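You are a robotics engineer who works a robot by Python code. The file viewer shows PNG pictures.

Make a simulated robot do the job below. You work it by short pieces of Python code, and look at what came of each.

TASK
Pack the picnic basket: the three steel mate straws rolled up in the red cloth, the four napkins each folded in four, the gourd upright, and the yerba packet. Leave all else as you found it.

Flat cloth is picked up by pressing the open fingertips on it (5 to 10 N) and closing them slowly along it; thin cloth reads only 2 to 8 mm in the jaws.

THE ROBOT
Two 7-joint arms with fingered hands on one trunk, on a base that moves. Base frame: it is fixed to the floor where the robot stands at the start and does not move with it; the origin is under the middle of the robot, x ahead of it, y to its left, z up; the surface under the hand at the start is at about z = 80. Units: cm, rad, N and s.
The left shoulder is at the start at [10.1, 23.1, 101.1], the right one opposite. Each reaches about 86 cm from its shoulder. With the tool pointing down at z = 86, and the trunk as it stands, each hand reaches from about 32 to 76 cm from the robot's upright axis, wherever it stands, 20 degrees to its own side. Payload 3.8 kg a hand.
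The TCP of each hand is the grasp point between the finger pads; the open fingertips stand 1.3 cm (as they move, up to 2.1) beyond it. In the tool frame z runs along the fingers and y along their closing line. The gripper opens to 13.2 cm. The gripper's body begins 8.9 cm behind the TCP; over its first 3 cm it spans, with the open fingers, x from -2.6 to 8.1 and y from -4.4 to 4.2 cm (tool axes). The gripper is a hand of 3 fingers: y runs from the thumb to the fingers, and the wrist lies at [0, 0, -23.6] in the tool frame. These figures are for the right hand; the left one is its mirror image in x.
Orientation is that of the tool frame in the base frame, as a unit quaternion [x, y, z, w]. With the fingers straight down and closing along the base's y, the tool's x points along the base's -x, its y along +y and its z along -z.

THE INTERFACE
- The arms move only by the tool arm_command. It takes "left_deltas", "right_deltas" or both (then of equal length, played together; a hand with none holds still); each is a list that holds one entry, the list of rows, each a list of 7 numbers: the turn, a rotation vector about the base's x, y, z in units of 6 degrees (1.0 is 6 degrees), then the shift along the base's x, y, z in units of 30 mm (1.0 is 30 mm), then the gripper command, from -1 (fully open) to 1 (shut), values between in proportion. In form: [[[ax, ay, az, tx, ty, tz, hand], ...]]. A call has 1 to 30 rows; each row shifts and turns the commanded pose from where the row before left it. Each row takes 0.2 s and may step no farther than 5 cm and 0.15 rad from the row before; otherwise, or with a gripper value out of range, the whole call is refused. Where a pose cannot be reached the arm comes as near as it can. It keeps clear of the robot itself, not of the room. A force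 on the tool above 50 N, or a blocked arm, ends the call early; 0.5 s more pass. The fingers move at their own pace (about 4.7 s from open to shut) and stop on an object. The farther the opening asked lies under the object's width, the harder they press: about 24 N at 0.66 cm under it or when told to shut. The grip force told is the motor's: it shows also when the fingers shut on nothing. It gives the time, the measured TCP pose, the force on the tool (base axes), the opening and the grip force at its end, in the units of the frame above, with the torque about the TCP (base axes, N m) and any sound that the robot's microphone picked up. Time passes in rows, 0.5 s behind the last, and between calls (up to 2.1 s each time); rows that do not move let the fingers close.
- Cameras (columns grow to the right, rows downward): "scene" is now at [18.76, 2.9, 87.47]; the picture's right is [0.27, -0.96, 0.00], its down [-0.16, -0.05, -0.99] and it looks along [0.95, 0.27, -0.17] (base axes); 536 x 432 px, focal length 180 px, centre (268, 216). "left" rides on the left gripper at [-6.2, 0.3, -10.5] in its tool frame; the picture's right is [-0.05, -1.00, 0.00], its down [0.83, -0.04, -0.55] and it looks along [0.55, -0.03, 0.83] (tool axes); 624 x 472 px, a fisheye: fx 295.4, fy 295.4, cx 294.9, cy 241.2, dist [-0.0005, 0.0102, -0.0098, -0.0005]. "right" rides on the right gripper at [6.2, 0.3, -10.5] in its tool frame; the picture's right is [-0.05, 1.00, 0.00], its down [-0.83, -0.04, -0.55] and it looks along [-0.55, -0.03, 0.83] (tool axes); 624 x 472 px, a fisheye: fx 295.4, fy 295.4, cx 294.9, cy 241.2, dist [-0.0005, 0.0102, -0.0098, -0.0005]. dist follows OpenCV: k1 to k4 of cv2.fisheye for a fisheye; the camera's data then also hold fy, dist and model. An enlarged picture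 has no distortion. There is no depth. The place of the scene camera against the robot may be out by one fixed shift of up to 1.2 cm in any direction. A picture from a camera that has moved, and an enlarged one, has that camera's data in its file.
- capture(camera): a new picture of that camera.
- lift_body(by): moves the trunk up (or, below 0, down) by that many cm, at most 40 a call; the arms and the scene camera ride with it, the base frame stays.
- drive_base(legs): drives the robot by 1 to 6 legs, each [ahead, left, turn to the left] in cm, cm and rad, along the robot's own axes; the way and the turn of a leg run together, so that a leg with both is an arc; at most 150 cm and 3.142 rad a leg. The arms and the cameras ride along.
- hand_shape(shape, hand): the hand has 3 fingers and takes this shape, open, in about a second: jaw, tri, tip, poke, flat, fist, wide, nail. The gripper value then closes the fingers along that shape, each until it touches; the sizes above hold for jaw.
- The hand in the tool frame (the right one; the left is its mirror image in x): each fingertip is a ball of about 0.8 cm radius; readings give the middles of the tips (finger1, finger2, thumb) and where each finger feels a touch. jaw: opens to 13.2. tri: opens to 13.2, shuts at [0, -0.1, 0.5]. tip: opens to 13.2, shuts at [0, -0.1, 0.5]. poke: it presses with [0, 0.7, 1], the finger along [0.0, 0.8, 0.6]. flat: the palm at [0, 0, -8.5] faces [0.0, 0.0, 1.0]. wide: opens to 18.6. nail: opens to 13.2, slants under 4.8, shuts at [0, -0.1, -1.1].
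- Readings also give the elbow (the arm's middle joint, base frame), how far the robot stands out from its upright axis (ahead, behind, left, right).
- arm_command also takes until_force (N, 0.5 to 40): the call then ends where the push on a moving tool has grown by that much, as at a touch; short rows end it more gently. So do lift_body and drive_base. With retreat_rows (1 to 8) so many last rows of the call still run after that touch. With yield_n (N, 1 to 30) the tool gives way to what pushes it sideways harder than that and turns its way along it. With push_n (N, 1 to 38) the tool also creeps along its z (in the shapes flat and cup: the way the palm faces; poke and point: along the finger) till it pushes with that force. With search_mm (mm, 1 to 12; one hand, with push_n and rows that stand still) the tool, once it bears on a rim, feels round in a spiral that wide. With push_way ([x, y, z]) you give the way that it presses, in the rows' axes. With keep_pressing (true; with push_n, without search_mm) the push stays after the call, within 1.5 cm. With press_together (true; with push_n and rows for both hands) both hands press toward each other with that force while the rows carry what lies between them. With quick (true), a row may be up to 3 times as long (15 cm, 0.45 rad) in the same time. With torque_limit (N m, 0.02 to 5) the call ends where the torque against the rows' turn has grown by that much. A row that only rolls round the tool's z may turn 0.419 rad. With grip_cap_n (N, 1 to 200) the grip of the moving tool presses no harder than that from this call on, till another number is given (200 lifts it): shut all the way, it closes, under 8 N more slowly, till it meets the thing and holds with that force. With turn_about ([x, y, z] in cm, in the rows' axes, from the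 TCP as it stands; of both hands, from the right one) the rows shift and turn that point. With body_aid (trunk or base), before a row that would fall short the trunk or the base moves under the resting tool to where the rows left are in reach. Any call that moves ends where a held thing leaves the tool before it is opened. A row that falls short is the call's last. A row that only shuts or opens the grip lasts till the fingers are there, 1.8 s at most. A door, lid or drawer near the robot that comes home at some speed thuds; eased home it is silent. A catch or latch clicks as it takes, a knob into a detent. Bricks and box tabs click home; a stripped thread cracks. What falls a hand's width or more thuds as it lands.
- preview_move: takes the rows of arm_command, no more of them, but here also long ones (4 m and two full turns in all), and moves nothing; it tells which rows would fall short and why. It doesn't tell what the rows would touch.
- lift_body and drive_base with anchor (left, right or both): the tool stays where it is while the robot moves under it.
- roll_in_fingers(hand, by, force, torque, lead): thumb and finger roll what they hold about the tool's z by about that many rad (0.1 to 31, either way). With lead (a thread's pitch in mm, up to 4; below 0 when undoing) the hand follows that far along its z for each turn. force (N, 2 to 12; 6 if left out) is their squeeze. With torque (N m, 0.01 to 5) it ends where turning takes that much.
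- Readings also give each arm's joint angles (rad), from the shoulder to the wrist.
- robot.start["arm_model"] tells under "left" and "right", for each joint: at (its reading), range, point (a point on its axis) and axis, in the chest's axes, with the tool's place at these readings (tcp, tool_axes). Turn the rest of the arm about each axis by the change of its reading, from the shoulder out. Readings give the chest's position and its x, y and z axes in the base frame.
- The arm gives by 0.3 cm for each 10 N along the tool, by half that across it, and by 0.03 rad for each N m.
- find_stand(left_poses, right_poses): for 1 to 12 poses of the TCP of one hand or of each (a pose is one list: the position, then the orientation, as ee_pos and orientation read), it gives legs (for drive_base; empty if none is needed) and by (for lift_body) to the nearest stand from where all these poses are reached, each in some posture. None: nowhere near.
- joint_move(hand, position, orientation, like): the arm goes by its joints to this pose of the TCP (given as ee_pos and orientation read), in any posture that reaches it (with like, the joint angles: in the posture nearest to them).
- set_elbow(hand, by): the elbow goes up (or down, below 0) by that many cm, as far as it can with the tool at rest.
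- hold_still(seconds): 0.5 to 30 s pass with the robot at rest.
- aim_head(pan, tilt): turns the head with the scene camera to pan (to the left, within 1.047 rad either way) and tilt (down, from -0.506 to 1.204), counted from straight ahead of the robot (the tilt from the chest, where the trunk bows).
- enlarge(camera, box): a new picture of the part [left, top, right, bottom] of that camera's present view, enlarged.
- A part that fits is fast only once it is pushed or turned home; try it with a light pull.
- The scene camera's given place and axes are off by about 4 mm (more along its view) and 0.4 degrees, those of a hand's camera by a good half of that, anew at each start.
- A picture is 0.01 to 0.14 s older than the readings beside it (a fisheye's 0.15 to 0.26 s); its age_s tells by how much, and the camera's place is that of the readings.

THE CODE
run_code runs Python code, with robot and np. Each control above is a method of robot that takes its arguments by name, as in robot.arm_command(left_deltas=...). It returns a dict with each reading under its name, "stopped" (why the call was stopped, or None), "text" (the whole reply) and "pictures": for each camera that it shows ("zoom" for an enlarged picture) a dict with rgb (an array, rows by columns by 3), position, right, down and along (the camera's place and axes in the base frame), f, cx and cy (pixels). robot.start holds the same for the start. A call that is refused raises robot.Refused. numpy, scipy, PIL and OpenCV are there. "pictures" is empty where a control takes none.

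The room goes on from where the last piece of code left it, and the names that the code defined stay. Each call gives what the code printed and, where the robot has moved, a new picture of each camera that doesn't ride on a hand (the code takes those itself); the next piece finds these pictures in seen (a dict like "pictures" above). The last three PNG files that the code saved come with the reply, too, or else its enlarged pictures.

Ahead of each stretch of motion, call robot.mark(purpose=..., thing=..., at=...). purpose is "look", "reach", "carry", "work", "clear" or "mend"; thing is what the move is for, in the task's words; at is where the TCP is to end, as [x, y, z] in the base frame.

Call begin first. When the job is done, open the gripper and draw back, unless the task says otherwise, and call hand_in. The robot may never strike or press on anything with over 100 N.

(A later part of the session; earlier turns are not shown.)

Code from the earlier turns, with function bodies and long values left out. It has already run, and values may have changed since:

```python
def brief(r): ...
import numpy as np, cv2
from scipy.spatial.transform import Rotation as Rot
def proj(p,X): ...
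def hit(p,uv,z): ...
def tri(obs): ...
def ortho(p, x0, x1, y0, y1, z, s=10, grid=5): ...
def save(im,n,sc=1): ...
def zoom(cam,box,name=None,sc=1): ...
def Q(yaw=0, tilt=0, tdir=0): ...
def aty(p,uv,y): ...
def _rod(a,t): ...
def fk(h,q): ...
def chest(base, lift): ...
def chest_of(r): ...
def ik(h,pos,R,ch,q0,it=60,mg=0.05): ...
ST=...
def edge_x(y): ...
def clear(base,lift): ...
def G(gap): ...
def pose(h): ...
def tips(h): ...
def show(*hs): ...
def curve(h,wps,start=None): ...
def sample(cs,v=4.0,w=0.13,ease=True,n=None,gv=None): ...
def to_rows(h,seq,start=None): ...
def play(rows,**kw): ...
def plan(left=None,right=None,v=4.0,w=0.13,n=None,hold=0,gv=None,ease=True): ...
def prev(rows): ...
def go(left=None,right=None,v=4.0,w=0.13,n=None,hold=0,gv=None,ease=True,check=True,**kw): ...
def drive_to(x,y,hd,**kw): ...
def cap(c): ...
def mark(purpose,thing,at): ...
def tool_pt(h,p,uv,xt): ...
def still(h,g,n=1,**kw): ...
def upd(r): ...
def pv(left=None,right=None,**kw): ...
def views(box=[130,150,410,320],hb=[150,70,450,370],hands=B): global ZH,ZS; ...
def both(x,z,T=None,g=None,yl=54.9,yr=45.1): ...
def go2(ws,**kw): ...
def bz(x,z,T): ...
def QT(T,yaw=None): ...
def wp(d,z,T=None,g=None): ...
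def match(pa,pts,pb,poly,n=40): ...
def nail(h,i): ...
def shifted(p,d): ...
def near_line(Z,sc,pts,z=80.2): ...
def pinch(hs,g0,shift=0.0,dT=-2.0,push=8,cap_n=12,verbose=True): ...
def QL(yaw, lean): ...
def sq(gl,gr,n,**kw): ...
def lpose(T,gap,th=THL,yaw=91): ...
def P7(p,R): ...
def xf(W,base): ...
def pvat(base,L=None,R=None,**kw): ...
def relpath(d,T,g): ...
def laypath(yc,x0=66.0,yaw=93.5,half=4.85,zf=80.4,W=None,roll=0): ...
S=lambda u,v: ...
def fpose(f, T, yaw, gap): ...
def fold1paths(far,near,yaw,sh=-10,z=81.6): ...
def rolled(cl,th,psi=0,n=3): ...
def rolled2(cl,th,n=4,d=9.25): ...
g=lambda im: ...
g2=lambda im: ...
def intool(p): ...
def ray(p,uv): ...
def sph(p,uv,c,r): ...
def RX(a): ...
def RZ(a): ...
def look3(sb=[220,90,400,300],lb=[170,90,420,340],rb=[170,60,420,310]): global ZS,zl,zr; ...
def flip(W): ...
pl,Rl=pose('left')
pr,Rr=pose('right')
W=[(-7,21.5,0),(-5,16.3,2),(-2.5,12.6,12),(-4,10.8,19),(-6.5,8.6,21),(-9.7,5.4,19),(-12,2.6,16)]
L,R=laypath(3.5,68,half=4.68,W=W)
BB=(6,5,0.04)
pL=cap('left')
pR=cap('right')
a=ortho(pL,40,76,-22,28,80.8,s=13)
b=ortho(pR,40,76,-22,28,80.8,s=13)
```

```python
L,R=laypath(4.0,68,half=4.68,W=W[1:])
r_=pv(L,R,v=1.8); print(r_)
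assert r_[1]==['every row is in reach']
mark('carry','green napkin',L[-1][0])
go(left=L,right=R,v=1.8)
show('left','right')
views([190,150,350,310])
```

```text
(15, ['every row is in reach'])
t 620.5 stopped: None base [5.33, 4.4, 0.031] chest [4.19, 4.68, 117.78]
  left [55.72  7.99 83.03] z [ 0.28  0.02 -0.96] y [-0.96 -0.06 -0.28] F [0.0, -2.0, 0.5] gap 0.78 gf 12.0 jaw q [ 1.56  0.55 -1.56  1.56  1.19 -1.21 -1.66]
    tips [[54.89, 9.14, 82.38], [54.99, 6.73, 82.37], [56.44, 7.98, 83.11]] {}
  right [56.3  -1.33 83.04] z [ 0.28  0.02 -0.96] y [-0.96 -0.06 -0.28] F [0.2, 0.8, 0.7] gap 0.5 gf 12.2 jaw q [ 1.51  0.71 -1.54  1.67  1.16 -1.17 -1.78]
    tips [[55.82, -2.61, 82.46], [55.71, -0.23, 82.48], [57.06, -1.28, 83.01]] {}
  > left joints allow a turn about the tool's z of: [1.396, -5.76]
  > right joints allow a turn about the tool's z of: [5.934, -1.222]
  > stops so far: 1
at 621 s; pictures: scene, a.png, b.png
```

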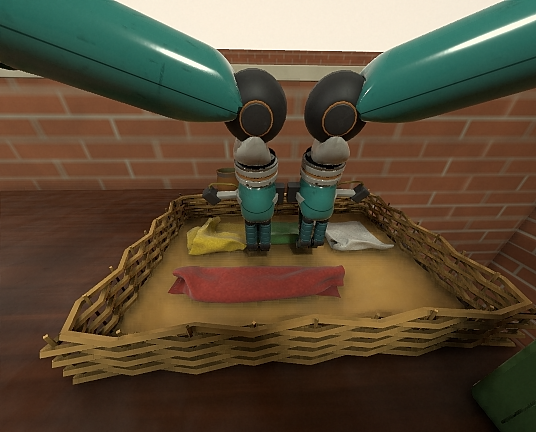

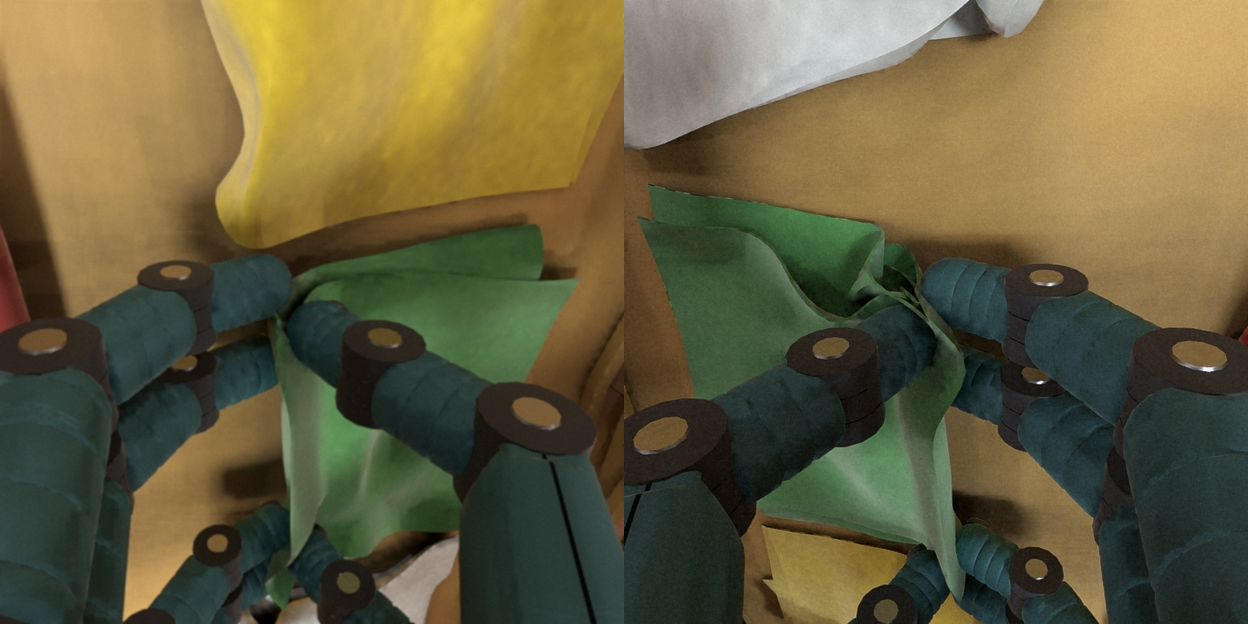

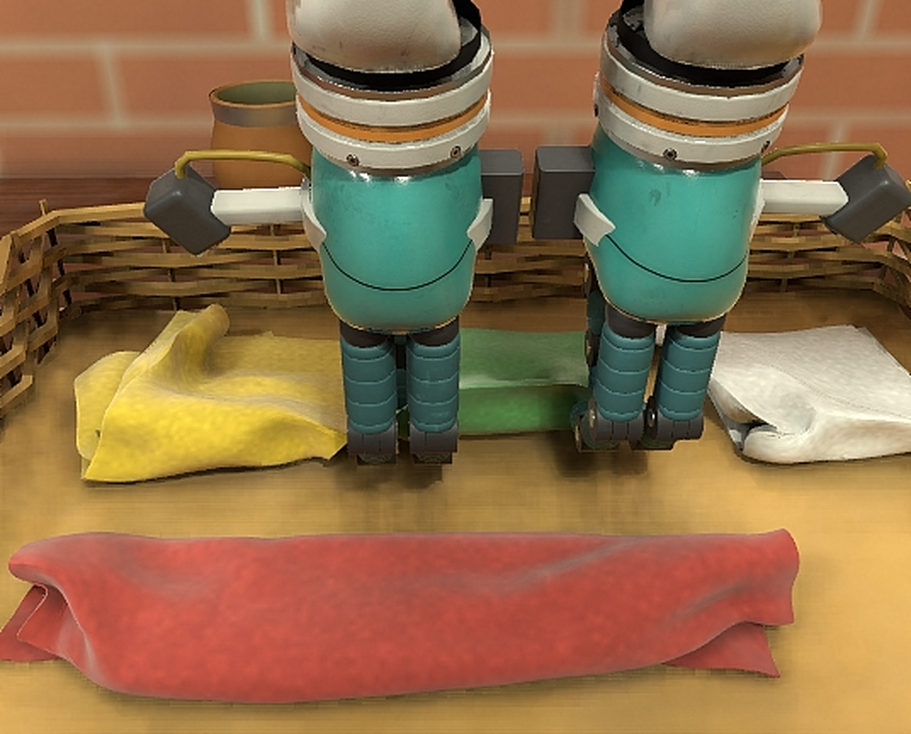

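```python
ws=[relpath((-0.5,0,-0.6),14,1),relpath((-0.7,0,-0.3),9,G(2.4)),relpath((-1.5,0,1.4),5,G(3.4)),relpath((-1.7,0,5),2,G(3.7)),relpath((-0.5,0,11),0,G(3.7))]
mark('clear','green napkin',ws[-1][0][0])
go2(ws[:3],n=7); go2(ws[3:],v=3,hold=1)
show('left','right')
pL=cap('left'); pR=cap('right'); ZS=zoom('scene',[170,170,350,310],'b.png',1.7)
a=ortho(pL,44,74,-12,28,81.0,s=16); b=ortho(pR,44,74,-12,28,81.0,s=16)
save(np.hstack([a,b]),'a.png',1.0)
```

```text
t 623.9 stopped: None base [5.33, 4.41, 0.031] chest [4.26, 4.7, 117.75]
  left [55.26  8.01 94.04] z [-0. -0. -1.] y [-1.   -0.06  0.  ] F [0.3, -0.6, 0.2] gap 3.66 gf 0.0 jaw q [ 1.7   0.57 -1.38  1.38  1.64 -1.48 -1.96]
    tips [[52.56, 8.99, 93.57], [52.78, 6.62, 93.59], [57.92, 8.16, 93.59]] {}
  right [55.72 -1.28 94.08] z [-0. -0. -1.] y [-1.   -0.06  0.  ] F [-0.1, -0.1, 0.0] gap 3.53 gf 0.1 jaw q [ 1.67  0.72 -1.39  1.48  1.64 -1.46 -2.07]
    tips [[53.22, -2.72, 93.44], [53.02, -0.27, 93.57], [58.43, -1.11, 93.71]] {}
  > left joints allow a turn about the tool's z of: [1.047, -5.411]
  > right joints allow a turn about the tool's z of: [5.061, -0.873]
  > stops so far: 1
at 624 s; pictures: scene, b.png, a.png
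```

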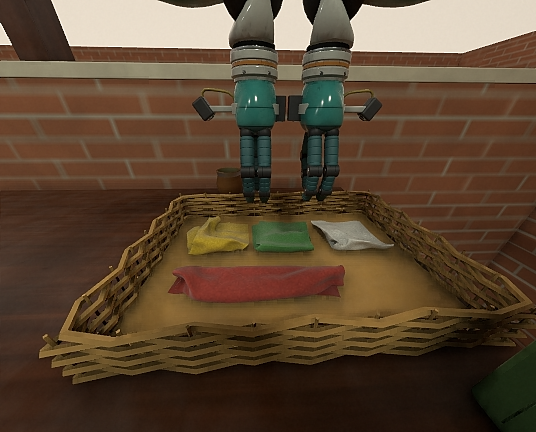

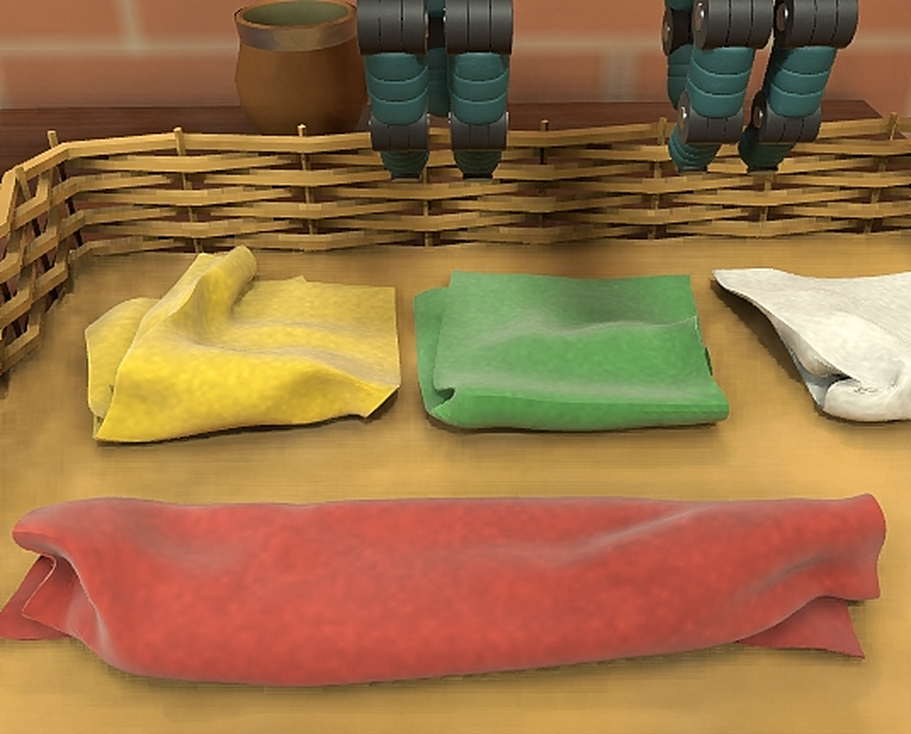

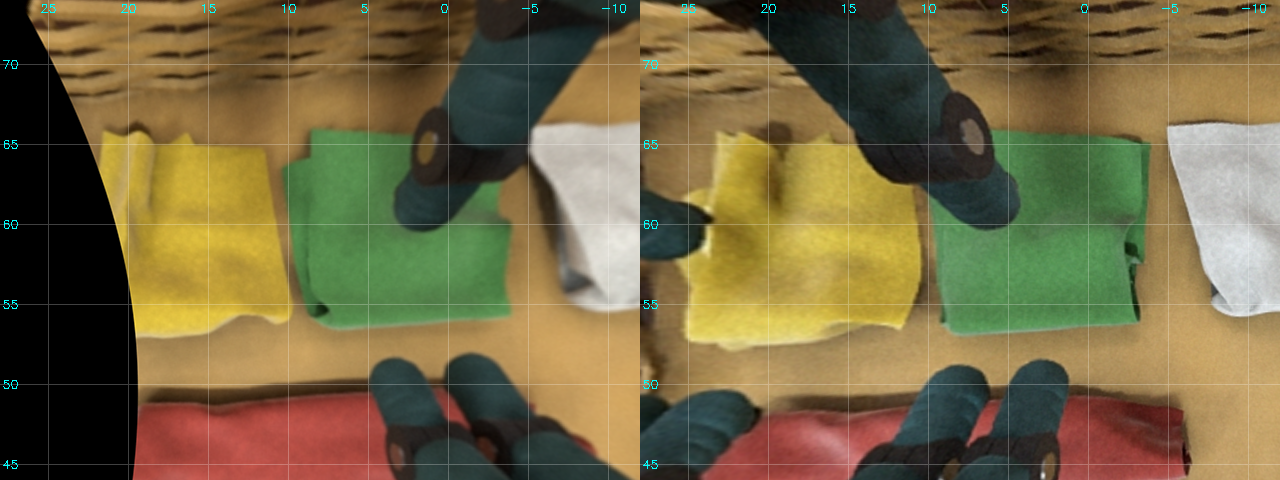

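```python
zs=zoom('scene',[180,205,260,265],'b.png',1.7)
c=proj(pL,np.array([59,17,81.5])); print(c)
zl=zoom('left',[int(c[0]-90),0,int(c[0]+90),180]); c=proj(pR,np.array([59,17,81.5])); print(c)
zr=zoom('right',[int(c[0]-60),int(c[1]-60),int(c[0]+60),int(c[1]+60)])
save(np.hstack([zl['rgb'],zr['rgb']]),'a.png',1.0)
```

```text
[360.33  40.68]
[263.85 308.77]
at 624 s; pictures: b.png, a.png
```

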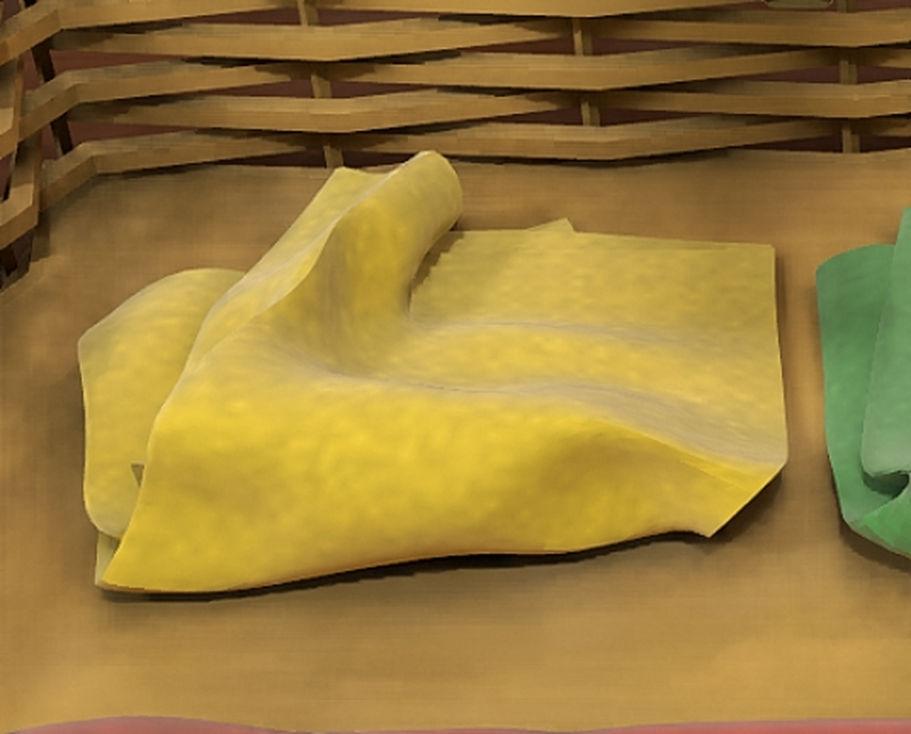

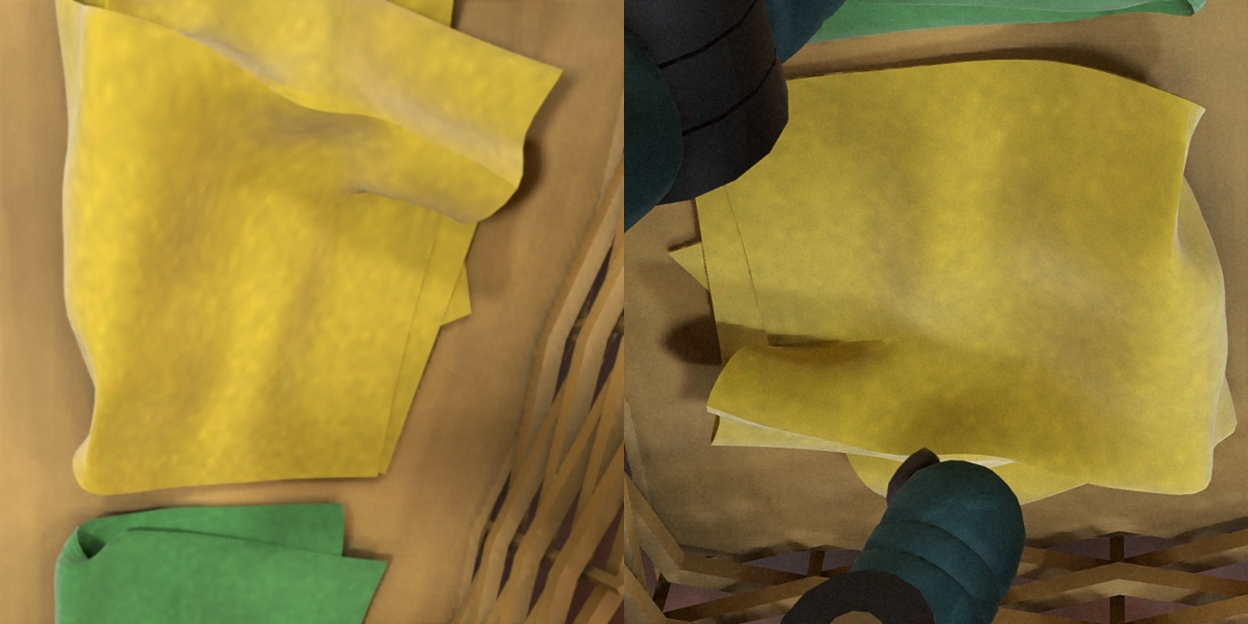

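```python
for nm,obs in [('top corner',[(zl,(378,474)),(zs,np.array([773,245])/1.7)]),('second',[(zl,(386,473)),(zs,np.array([773,245])/1.7)]),('lower',[(zl,(471,313)),(zr,(668-624,252))]),('pleat foot',[(zl,(437,212)),(zr,(768-624,343))])]:
    print(nm,tri(obs))
print([hit(zl,u,81.0).round(1) for u in [(378,474),(386,473),(300,479),(410,340),(360,192)]])
pl,Rl=pose('left'); pr,Rr=pose('right')
for lean in (0,4,8):
    Rg=Rot.from_euler('y',-lean,degrees=True)*QT(1.0,180)
    L=[((58,13,93.5),QT(0,130),G(4.2)),((62.6,14.8,88),Rg,G(4.2)),((63,14.8,81.6),Rg,G(4.2))]
    print(lean,Rg.apply([0,0,1]).round(2),pv(L),pvat((7.5,6,0.03),L)[1])
```

```text
top corner (array([64.06, 11.51, 82.29]), array([0.11, 0.11]))
second (array([64.4 , 11.55, 82.09]), array([0.1, 0.1]))
lower (array([65.76, 16.24, 81.03]), array([0.01, 0.01]))
pleat foot (array([63.41, 18.24, 82.  ]), array([0.04, 0.04]))
[array([64.6, 11.5, 81. ]), array([64.8, 11.5, 81. ]), array([61.9, 11. , 81. ]), array([64.2, 15.4, 81. ]), array([61.4, 18.6, 81. ])]
0 [ 0.    0.02 -1.  ] (15, ['every row is in reach']) ['every row is in reach']
4 [ 0.07  0.02 -1.  ] (15, ['every row is in reach']) ['every row is in reach']
8 [ 0.14  0.02 -0.99] (15, ['every row is in reach']) ['every row is in reach']
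at 624 s; pictures: scene
```

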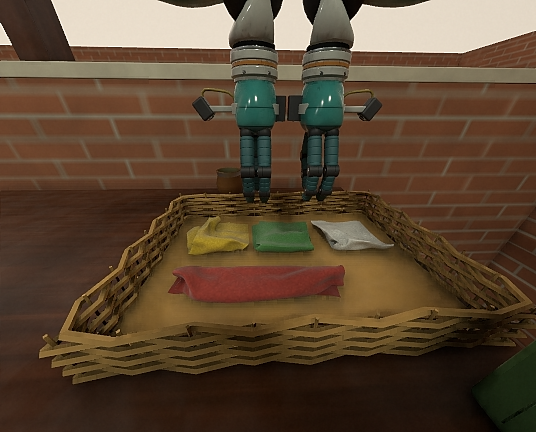

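```python
Rg=QT(0.5,183)
L=[((58,12.5,93.5),QT(0,135),G(3.6)),((62.3,14.8,88),Rg,G(3.6)),((62.6,14.8,84.6),Rg,G(3.6))]
mark('mend','yellow napkin',[62.6,14.8,82])
go(left=L,w=0.15)
show('left')
zl=zoom('left',[170,90,420,340]); zr=zoom('right',[150,230,350,430]); zs=zoom('scene',[170,190,280,275],'b.png',1.7)
save(np.hstack([zl['rgb'],zr['rgb']]),'a.png',1.0)
```

```text
t 627.0 stopped: None base [5.33, 4.41, 0.031] chest [4.24, 4.7, 117.77]
  left [62.62 14.81 84.54] z [ 0.    0.01 -1.  ] y [ 0.05 -1.   -0.01] F [0.1, -0.3, 0.1] gap 3.66 gf 0.1 jaw q [ 1.57  0.5  -1.47  0.98  1.6  -1.33 -0.74]
    tips [[61.62, 12.13, 84.03], [63.99, 12.32, 84.06], [62.49, 17.48, 84.13]] {}
  > left joints allow a turn about the tool's z of: [2.269, -3.665]
  > stops so far: 1
at 627 s; pictures: scene, b.png, a.png
```

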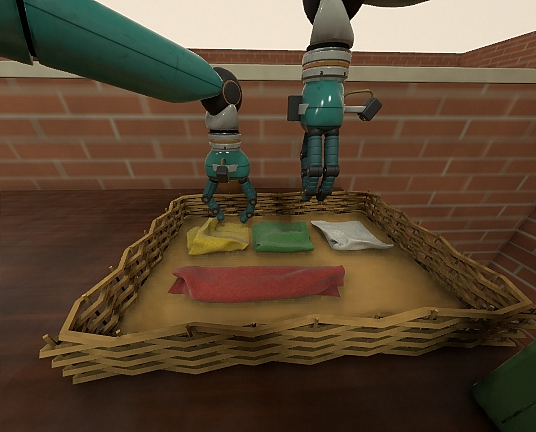

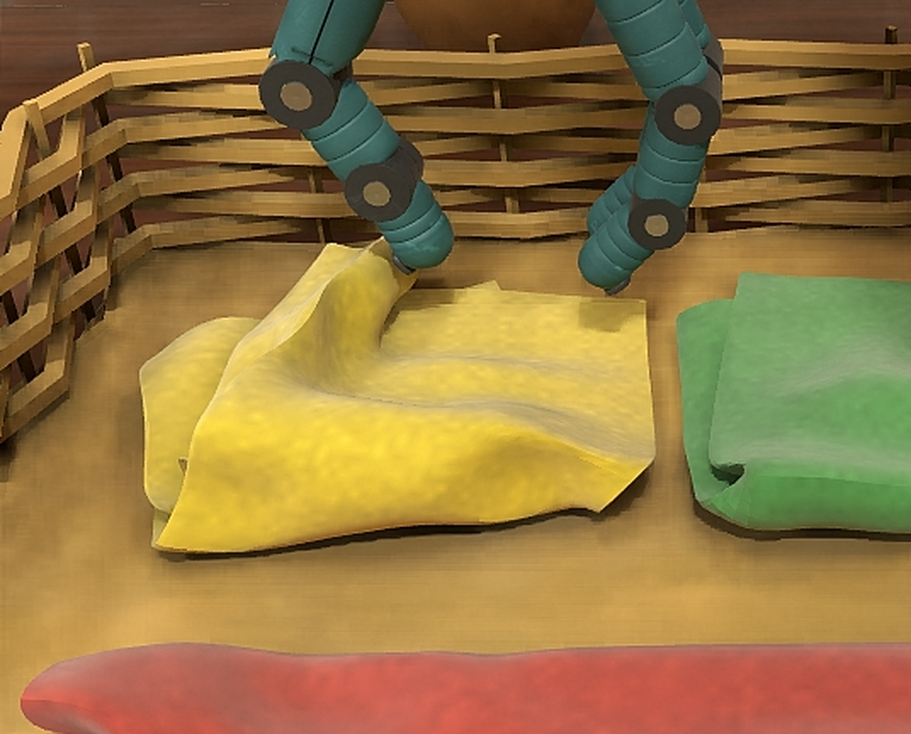

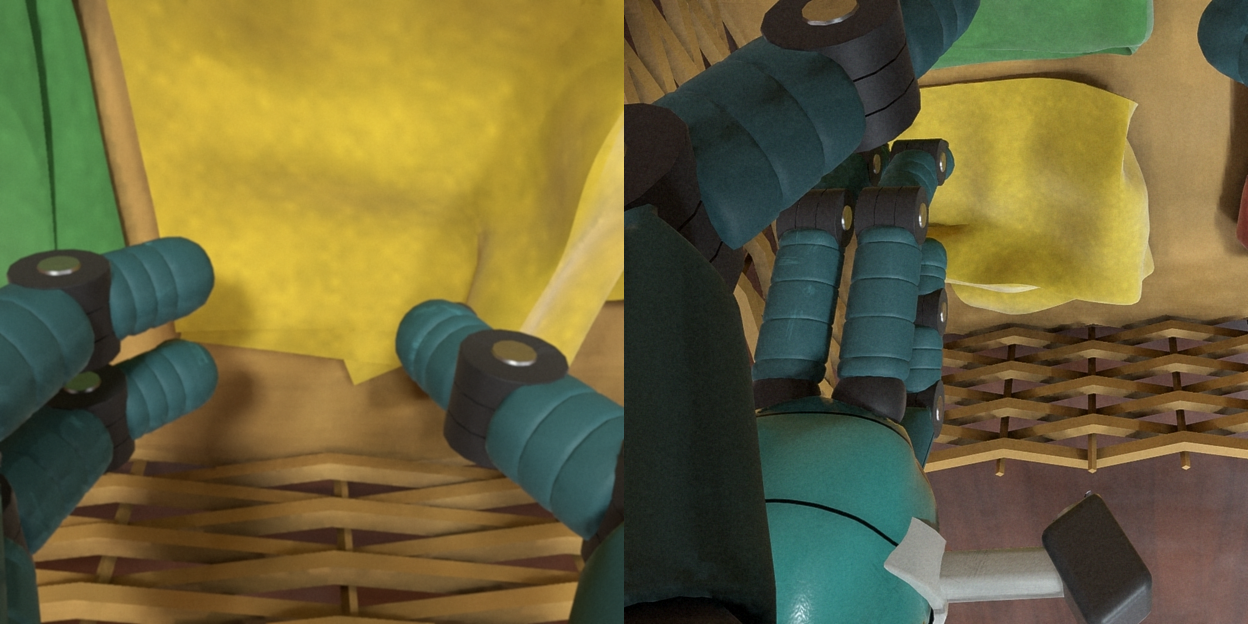

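```python
print(tri([(zl,(175,332)),(zs,np.array([647,299])/1.7)]),hit(zl,(155,220),82.0),hit(zl,(400,326),81.8))
go(left=[((62.4,14.75,82.4),Rg,G(3.6))],v=1.5)
pinch('left',3.6,shift=0,dT=-3,push=8)
show('left')
zl=zoom('left',[170,90,420,340]); zr=zoom('right',[150,230,350,430]); zs=zoom('scene',[170,190,280,275],'b.png',1.7)
save(np.hstack([zl['rgb'],zr['rgb']]),'a.png',1.0)
```

```text
(array([63.91, 11.54, 82.31]), array([0.24, 0.24])) [61.26 11.33 82.  ] [63.37 17.03 81.8 ]
press {'left': (10.3, 0.29, 3.75)}
t 631.0 stopped: None base [5.33, 4.4, 0.031] chest [4.17, 4.69, 117.79]
  left [62.42 14.62 81.93] z [ 0.01 -0.05 -1.  ] y [ 0.05 -1.    0.05] F [0.4, -0.5, 9.0] gap 1.15 gf 12.5 jaw q [ 1.51  0.5  -1.45  0.97  1.59 -1.27 -0.78]
    tips [[61.25, 13.49, 81.55], [63.61, 13.66, 81.68], [62.39, 15.41, 81.74]] {}
  > left joints allow a turn about the tool's z of: [2.094, -3.665]
  > stops so far: 1
at 631 s; pictures: scene, b.png, a.png
```

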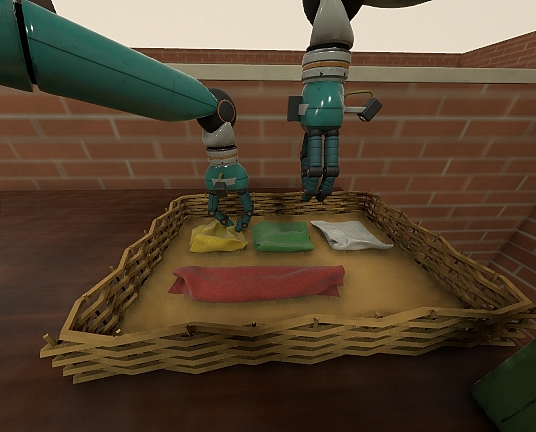

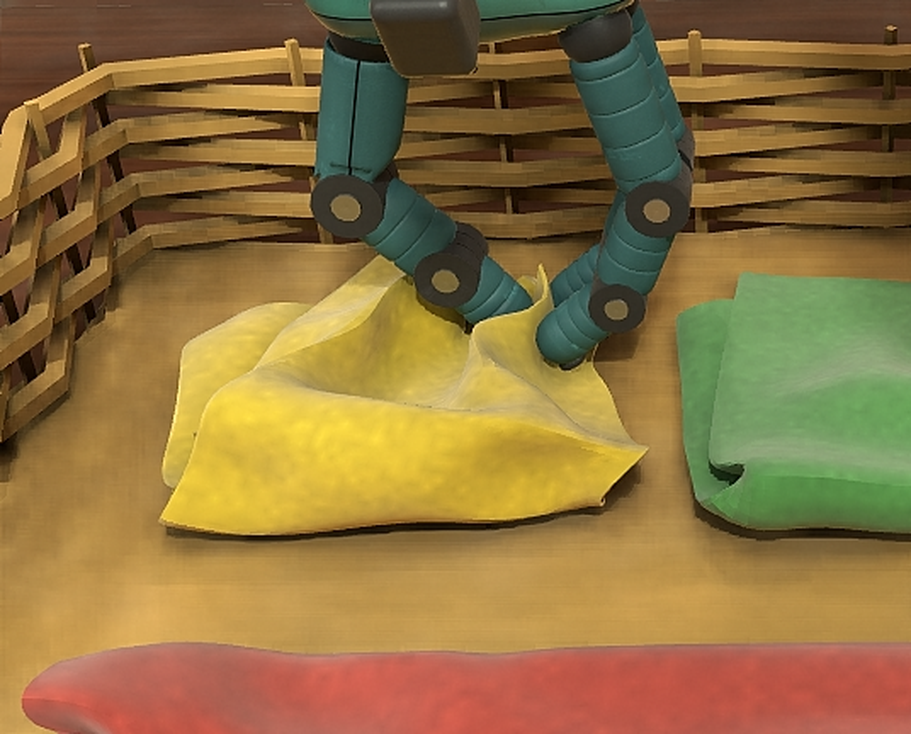

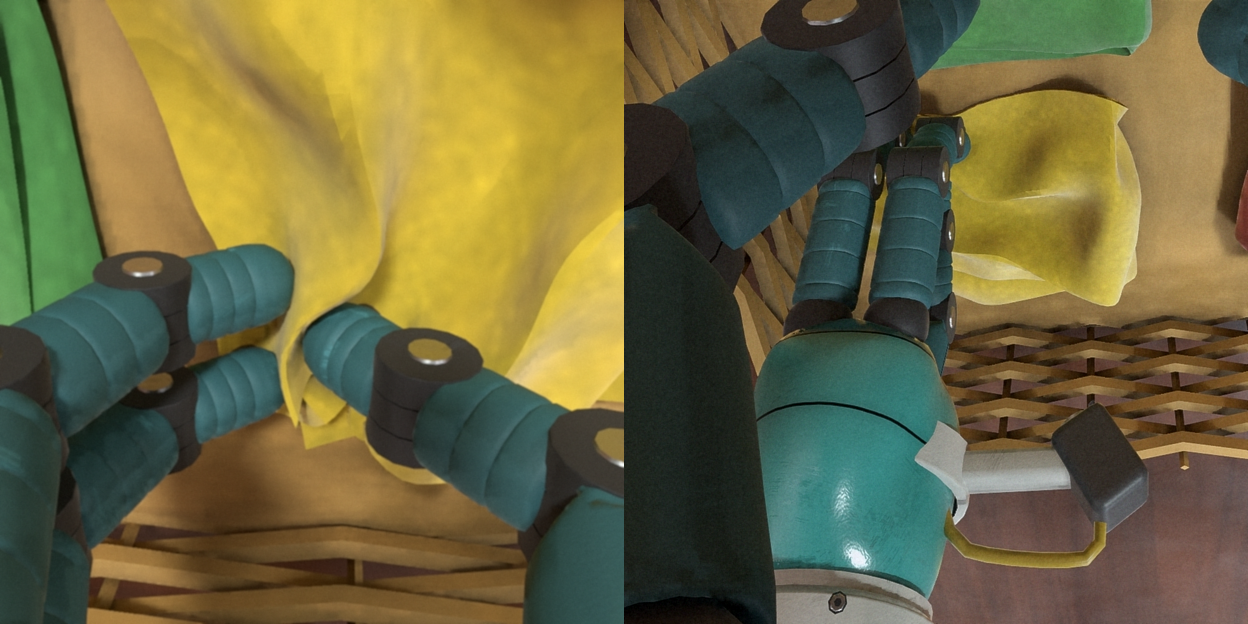

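```python
pl,Rl=pose('left'); pr,Rr=pose('right')
def RY(a): return Rot.from_euler('y',a,degrees=True)
def ori(h,lean,psi): return RZ(psi)*RY(-lean)*QT(0,180 if h=='left' else 0)
L=[(pl+[-0.3,0.2,3],Rl,1),((60,16,94),ori('left',12,10),1),((60,18,106),ori('left',36,28),1),((63.5,24,117),ori('left',62,50),1)]
R=[(pr+[-0.3,-1,0.8],Rr,G(3.6)),((53,-3,97),ori('right',15,78),G(3.6)),((50,0,100),ori('right',38,62),G(3.6)),((49.5,7,102.5),ori('right',62,50),G(3.6))]
r_=pv(L,R,v=3); print(r_)
```

```text
(14, ['every row is in reach'])
at 631 s; pictures: scene
```

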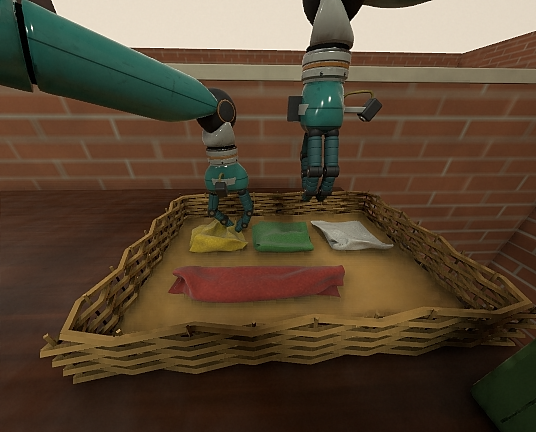

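```python
mark('mend','yellow napkin',L[-1][0])
go(left=L,right=R,v=2.4,w=0.11,hold=3)
show('left','right')
upd(robot.aim_head(pan=0.25,tilt=0.25))
look3(sb=[160,60,380,320],lb=[130,30,470,370],rb=[150,70,450,370])
```

```text
t 635.9 stopped: None base [5.33, 4.41, 0.031] chest [4.28, 4.7, 117.76]
  left [ 63.52  24.08 116.44] z [ 0.56  0.68 -0.47] y [ 0.77 -0.64 -0.  ] F [-0.8, -3.5, -0.1] gap 0.5 gf 12.0 jaw q [ 2.17  0.7  -1.77  1.59  1.14 -1.81  0.49]
    tips [[64.11, 23.4, 115.11], [64.71, 24.3, 117.37], [63.0, 24.77, 116.41]] {}
  right [ 49.56   7.04 102.48] z [ 0.56  0.68 -0.47] y [-0.77  0.64  0.01] F [0.3, 0.0, 1.6] gap 3.53 gf 0.0 jaw q [ 1.18  0.99 -1.05  2.35  0.55 -0.9  -0.59]
    tips [[47.55, 8.69, 101.07], [48.19, 9.5, 103.3], [51.85, 5.54, 102.28]] {}
  > left joints allow a turn about the tool's z of: [3.491, -2.618]
  > right joints allow a turn about the tool's z of: [4.189, -4.189]
  > stops so far: 1
at 637 s; pictures: scene, a.png, b.png
```

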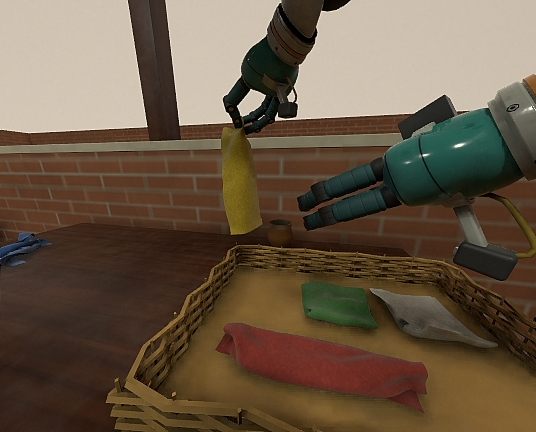

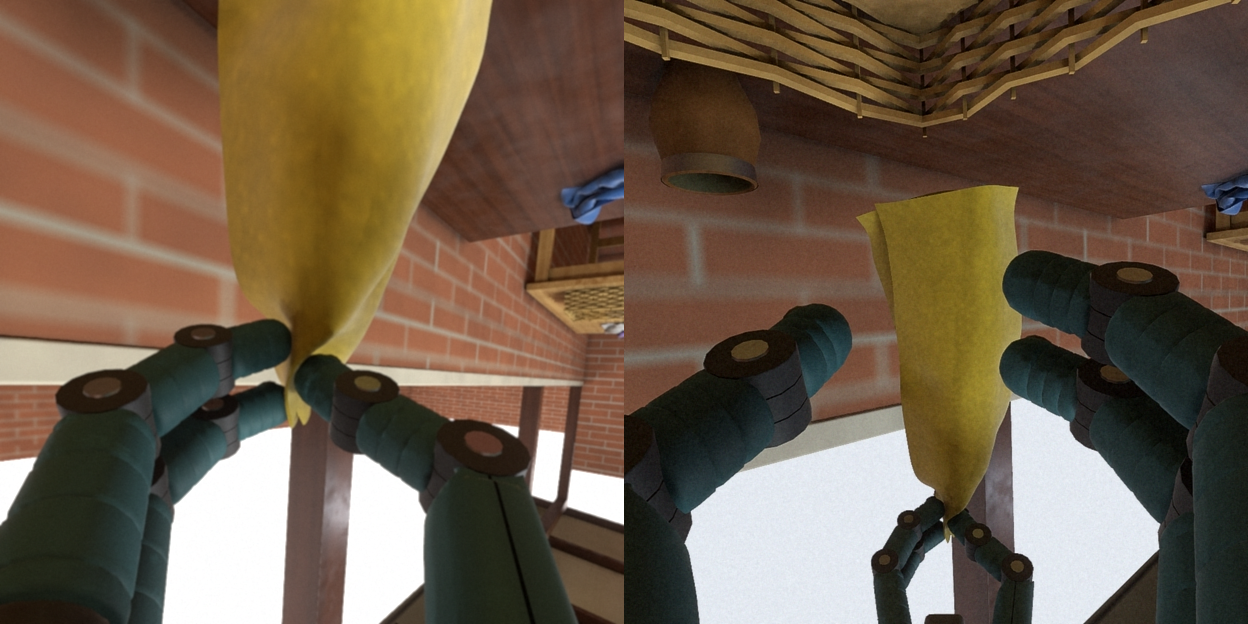

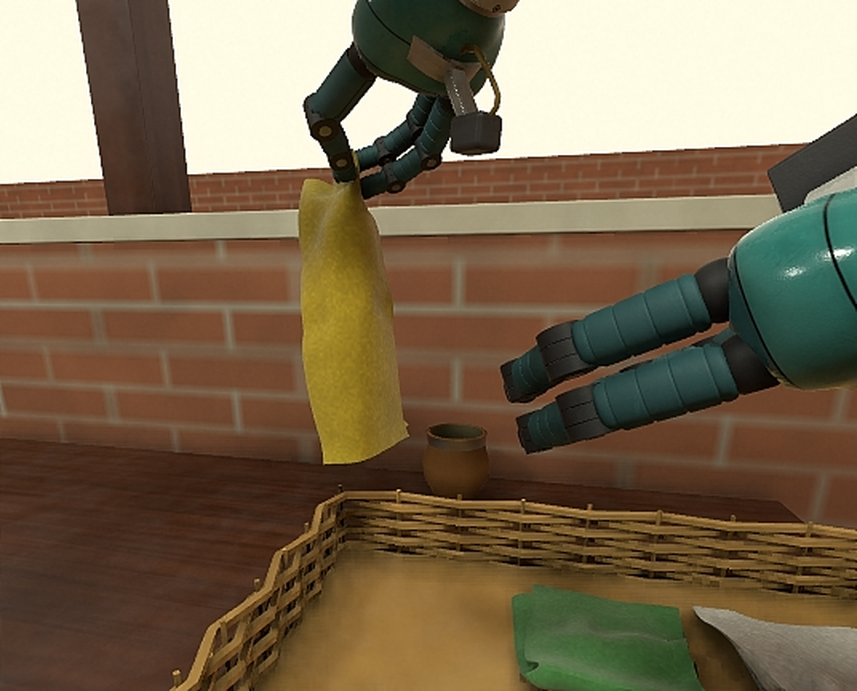

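```python
look3(sb=[215,195,285,255],lb=[170,0,420,250],rb=[245,135,365,255])
```

```text
at 638 s; pictures: a.png, b.png
```

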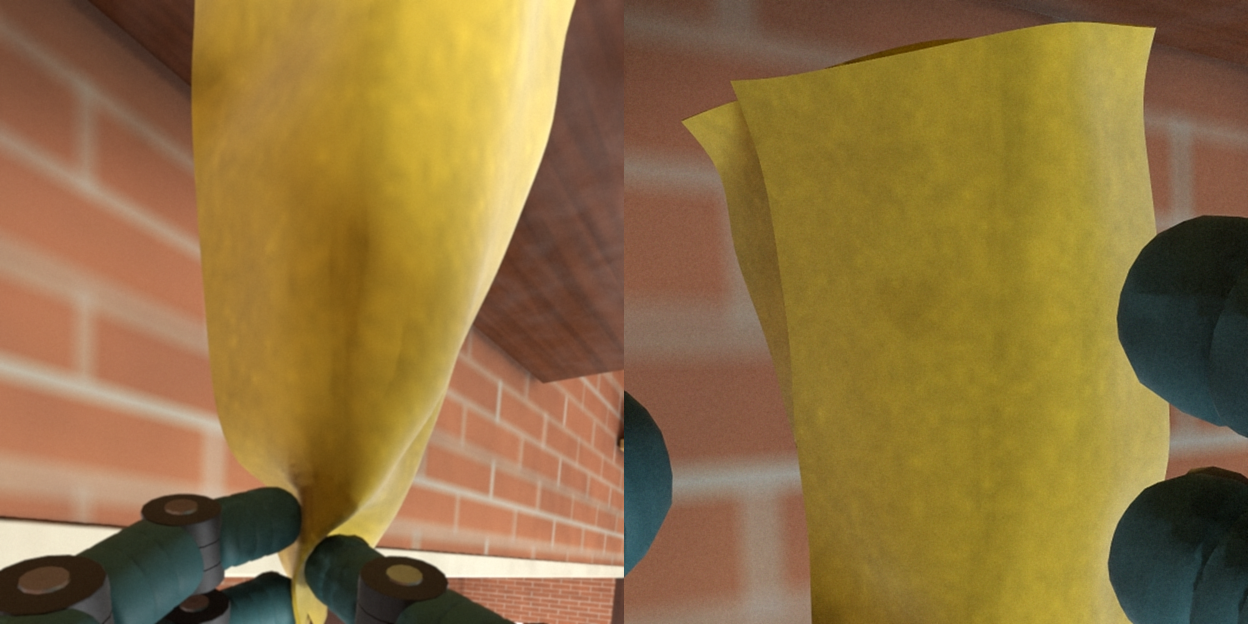

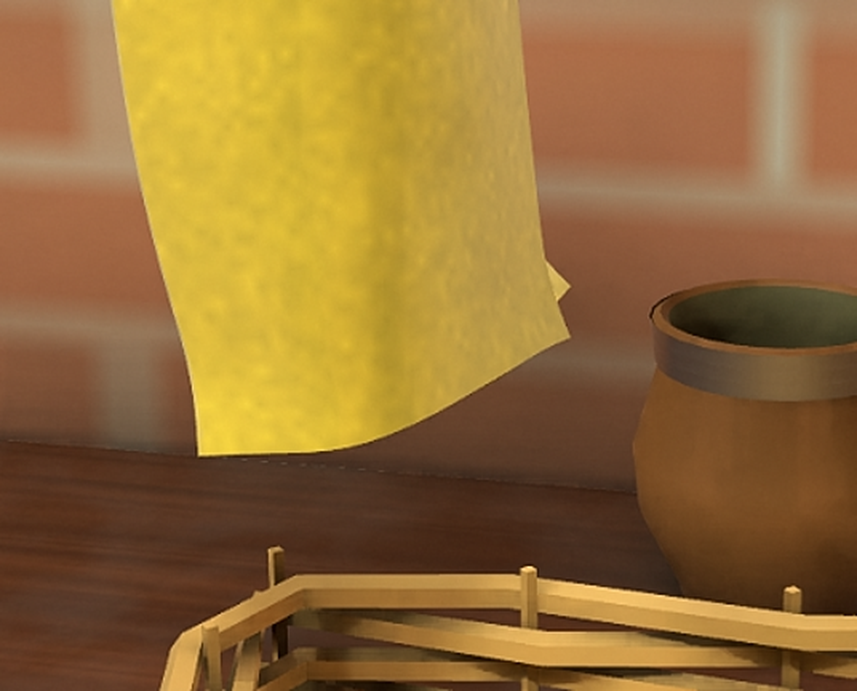

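```python
pl,Rl=pose('left'); pr,Rr=pose('right')
C1,e=tri([(zr,(731-624,81)),(ZS,np.array([570,337])/1.6)]); print(C1,e,(C1-pl).round(1),np.linalg.norm(C1-pl))
C2,e=tri([(zr,(681-624,122)),(ZS,np.array([571,288])/1.6)]); print(C2,e,(C2-pl).round(1),np.linalg.norm(C2-pl))
M,e=tri([(zr,(1155-624,28)),(ZS,np.array([198,456])/1.6)]); print(M,e,(M-pl).round(1))
K,e=tri([(zr,(1070-624,22)),(ZS,np.array([330,451])/1.6)]); print(K,e)
```

```text
[65.73 20.73 94.81] [0.47 0.47] [  2.3  -3.4 -21.7] 22.064595026888835
[68.44 21.58 95.12] [0.44 0.44] [  5.   -2.5 -21.4] 22.10162678660325
[57.49 25.03 94.68] [0.45 0.45] [ -6.    0.9 -21.8]
[58.04 22.71 94.82] [0.44 0.44]
at 638 s; pictures: none, as the robot has not moved
```

```python
BB=(6,58,0.0)
lt=np.array([57,67,117.]); c2=lt+RZ(-85).apply(C2-pl); print(c2)
Rg=ori('right',72,80); t=Rg.apply([0,0,1]); pre=c2+[0,0,1.5]-t*7.5
Lw=xf([(lt,ori('left',62,-35),1)],BB); Rw=xf([(pre,Rg,G(3.6))],BB)
Lw=[((pl+Lw[0][0])/2,ori('left',62,8),1)]+Lw; Rw=[((pr+Rw[0][0])/2+[0,-1,0],ori('right',67,65),G(3.6))]+Rw
r_=pv(Lw,Rw); print(r_, Lw[-1][0],Rw[-1][0], clear(BB,18))
```

```text
[54.92 61.82 95.62]
(13, ['every row is in reach']) [ 56.03  14.99 117.  ] [53.09  2.68 99.43] 9.202835822798026
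at 638 s; pictures: scene
```

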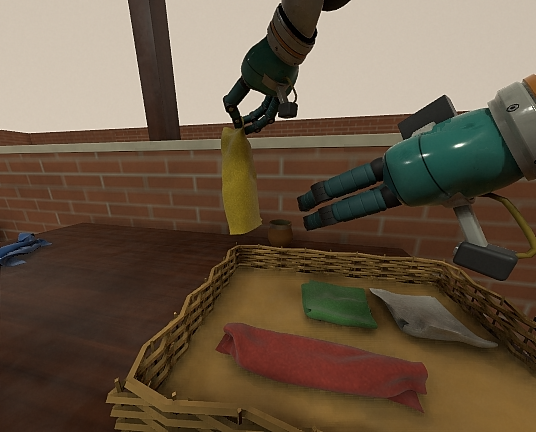

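```python
mark('mend','yellow napkin',lt)
go(left=Lw,right=Rw)
drive_to(*BB)
upd(robot.aim_head(pan=0.0,tilt=0.25))
show('left','right'); print(ST.get('right_elbow'))
look3(sb=[170,90,350,290],lb=[130,30,470,370],rb=[190,90,410,310])
```

```text
t 648.0 stopped: None base [6.0, 58.54, -0.004] chest [5.11, 58.58, 117.77]
  left [ 57.31  67.12 116.93] z [ 0.72 -0.51 -0.47] y [-0.58 -0.82 -0.  ] F [-1.5, -1.4, 0.5] gap 0.5 gf 11.9 jaw q [ 2.14  1.39 -1.75  2.26  0.9  -0.59 -0.31]
    tips [[56.68, 66.48, 115.6], [57.62, 65.94, 117.86], [57.96, 67.69, 116.9]] {}
  right [53.89 54.86 99.43] z [ 0.17  0.94 -0.31] y [-0.98  0.18 -0.  ] F [-0.2, 0.1, 2.3] gap 3.53 gf 0.0 jaw q [ 1.77  1.11 -2.05  1.83  0.78  0.53 -0.89]
    tips [[51.39, 55.55, 98.01], [51.45, 56.16, 100.39], [56.63, 54.72, 99.32]] {}
  > stops so far: 1
[34.39, 15.31, 125.3]
at 648 s; pictures: scene, a.png, b.png
```

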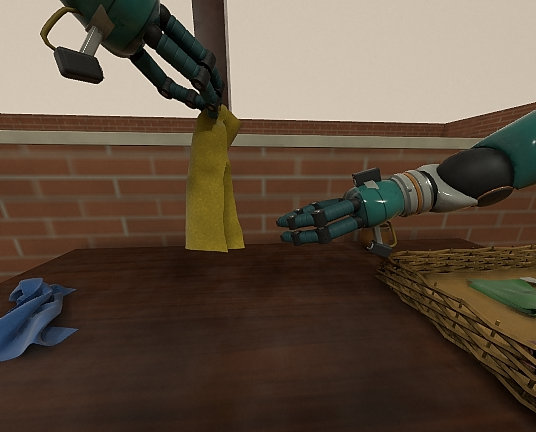

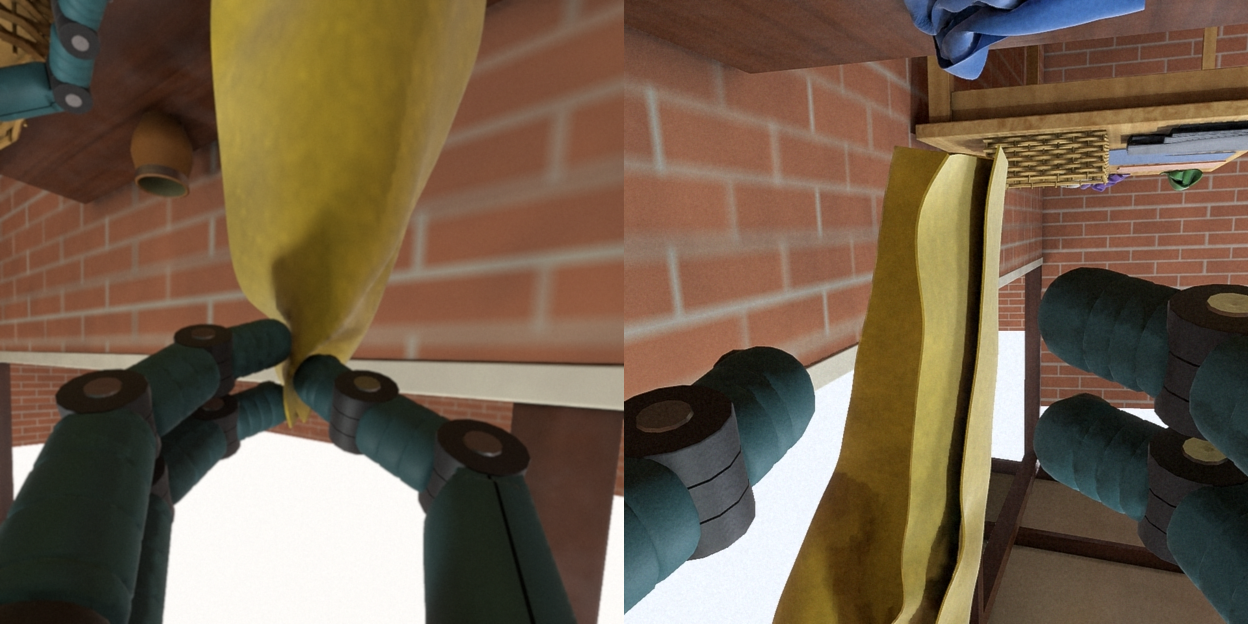

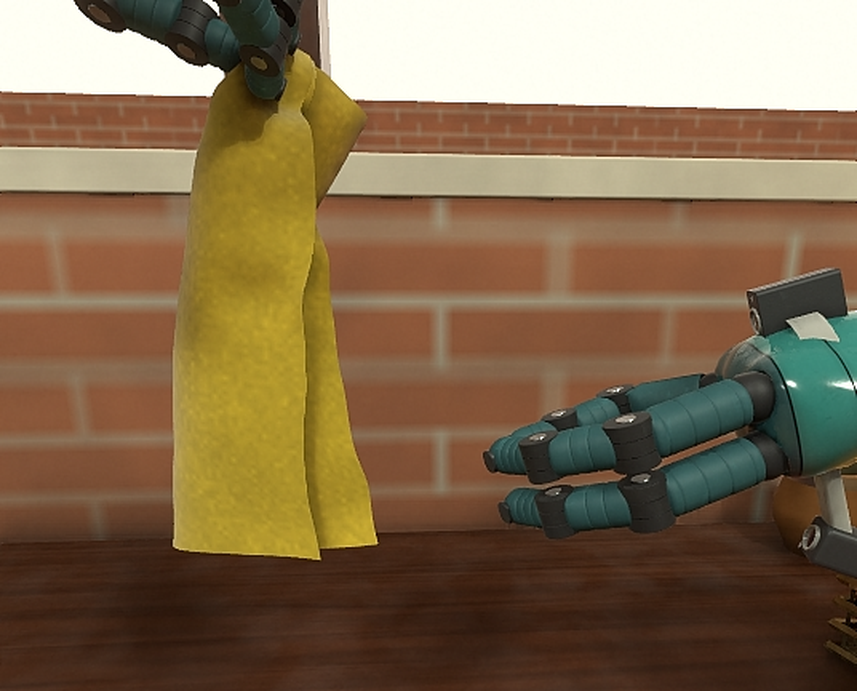

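```python
look3(sb=[205,200,285,270],lb=[130,30,470,370],rb=[245,115,365,235])
pl,Rl=pose('left'); pr,Rr=pose('right')
```

```text
at 649 s; pictures: a.png, b.png
```

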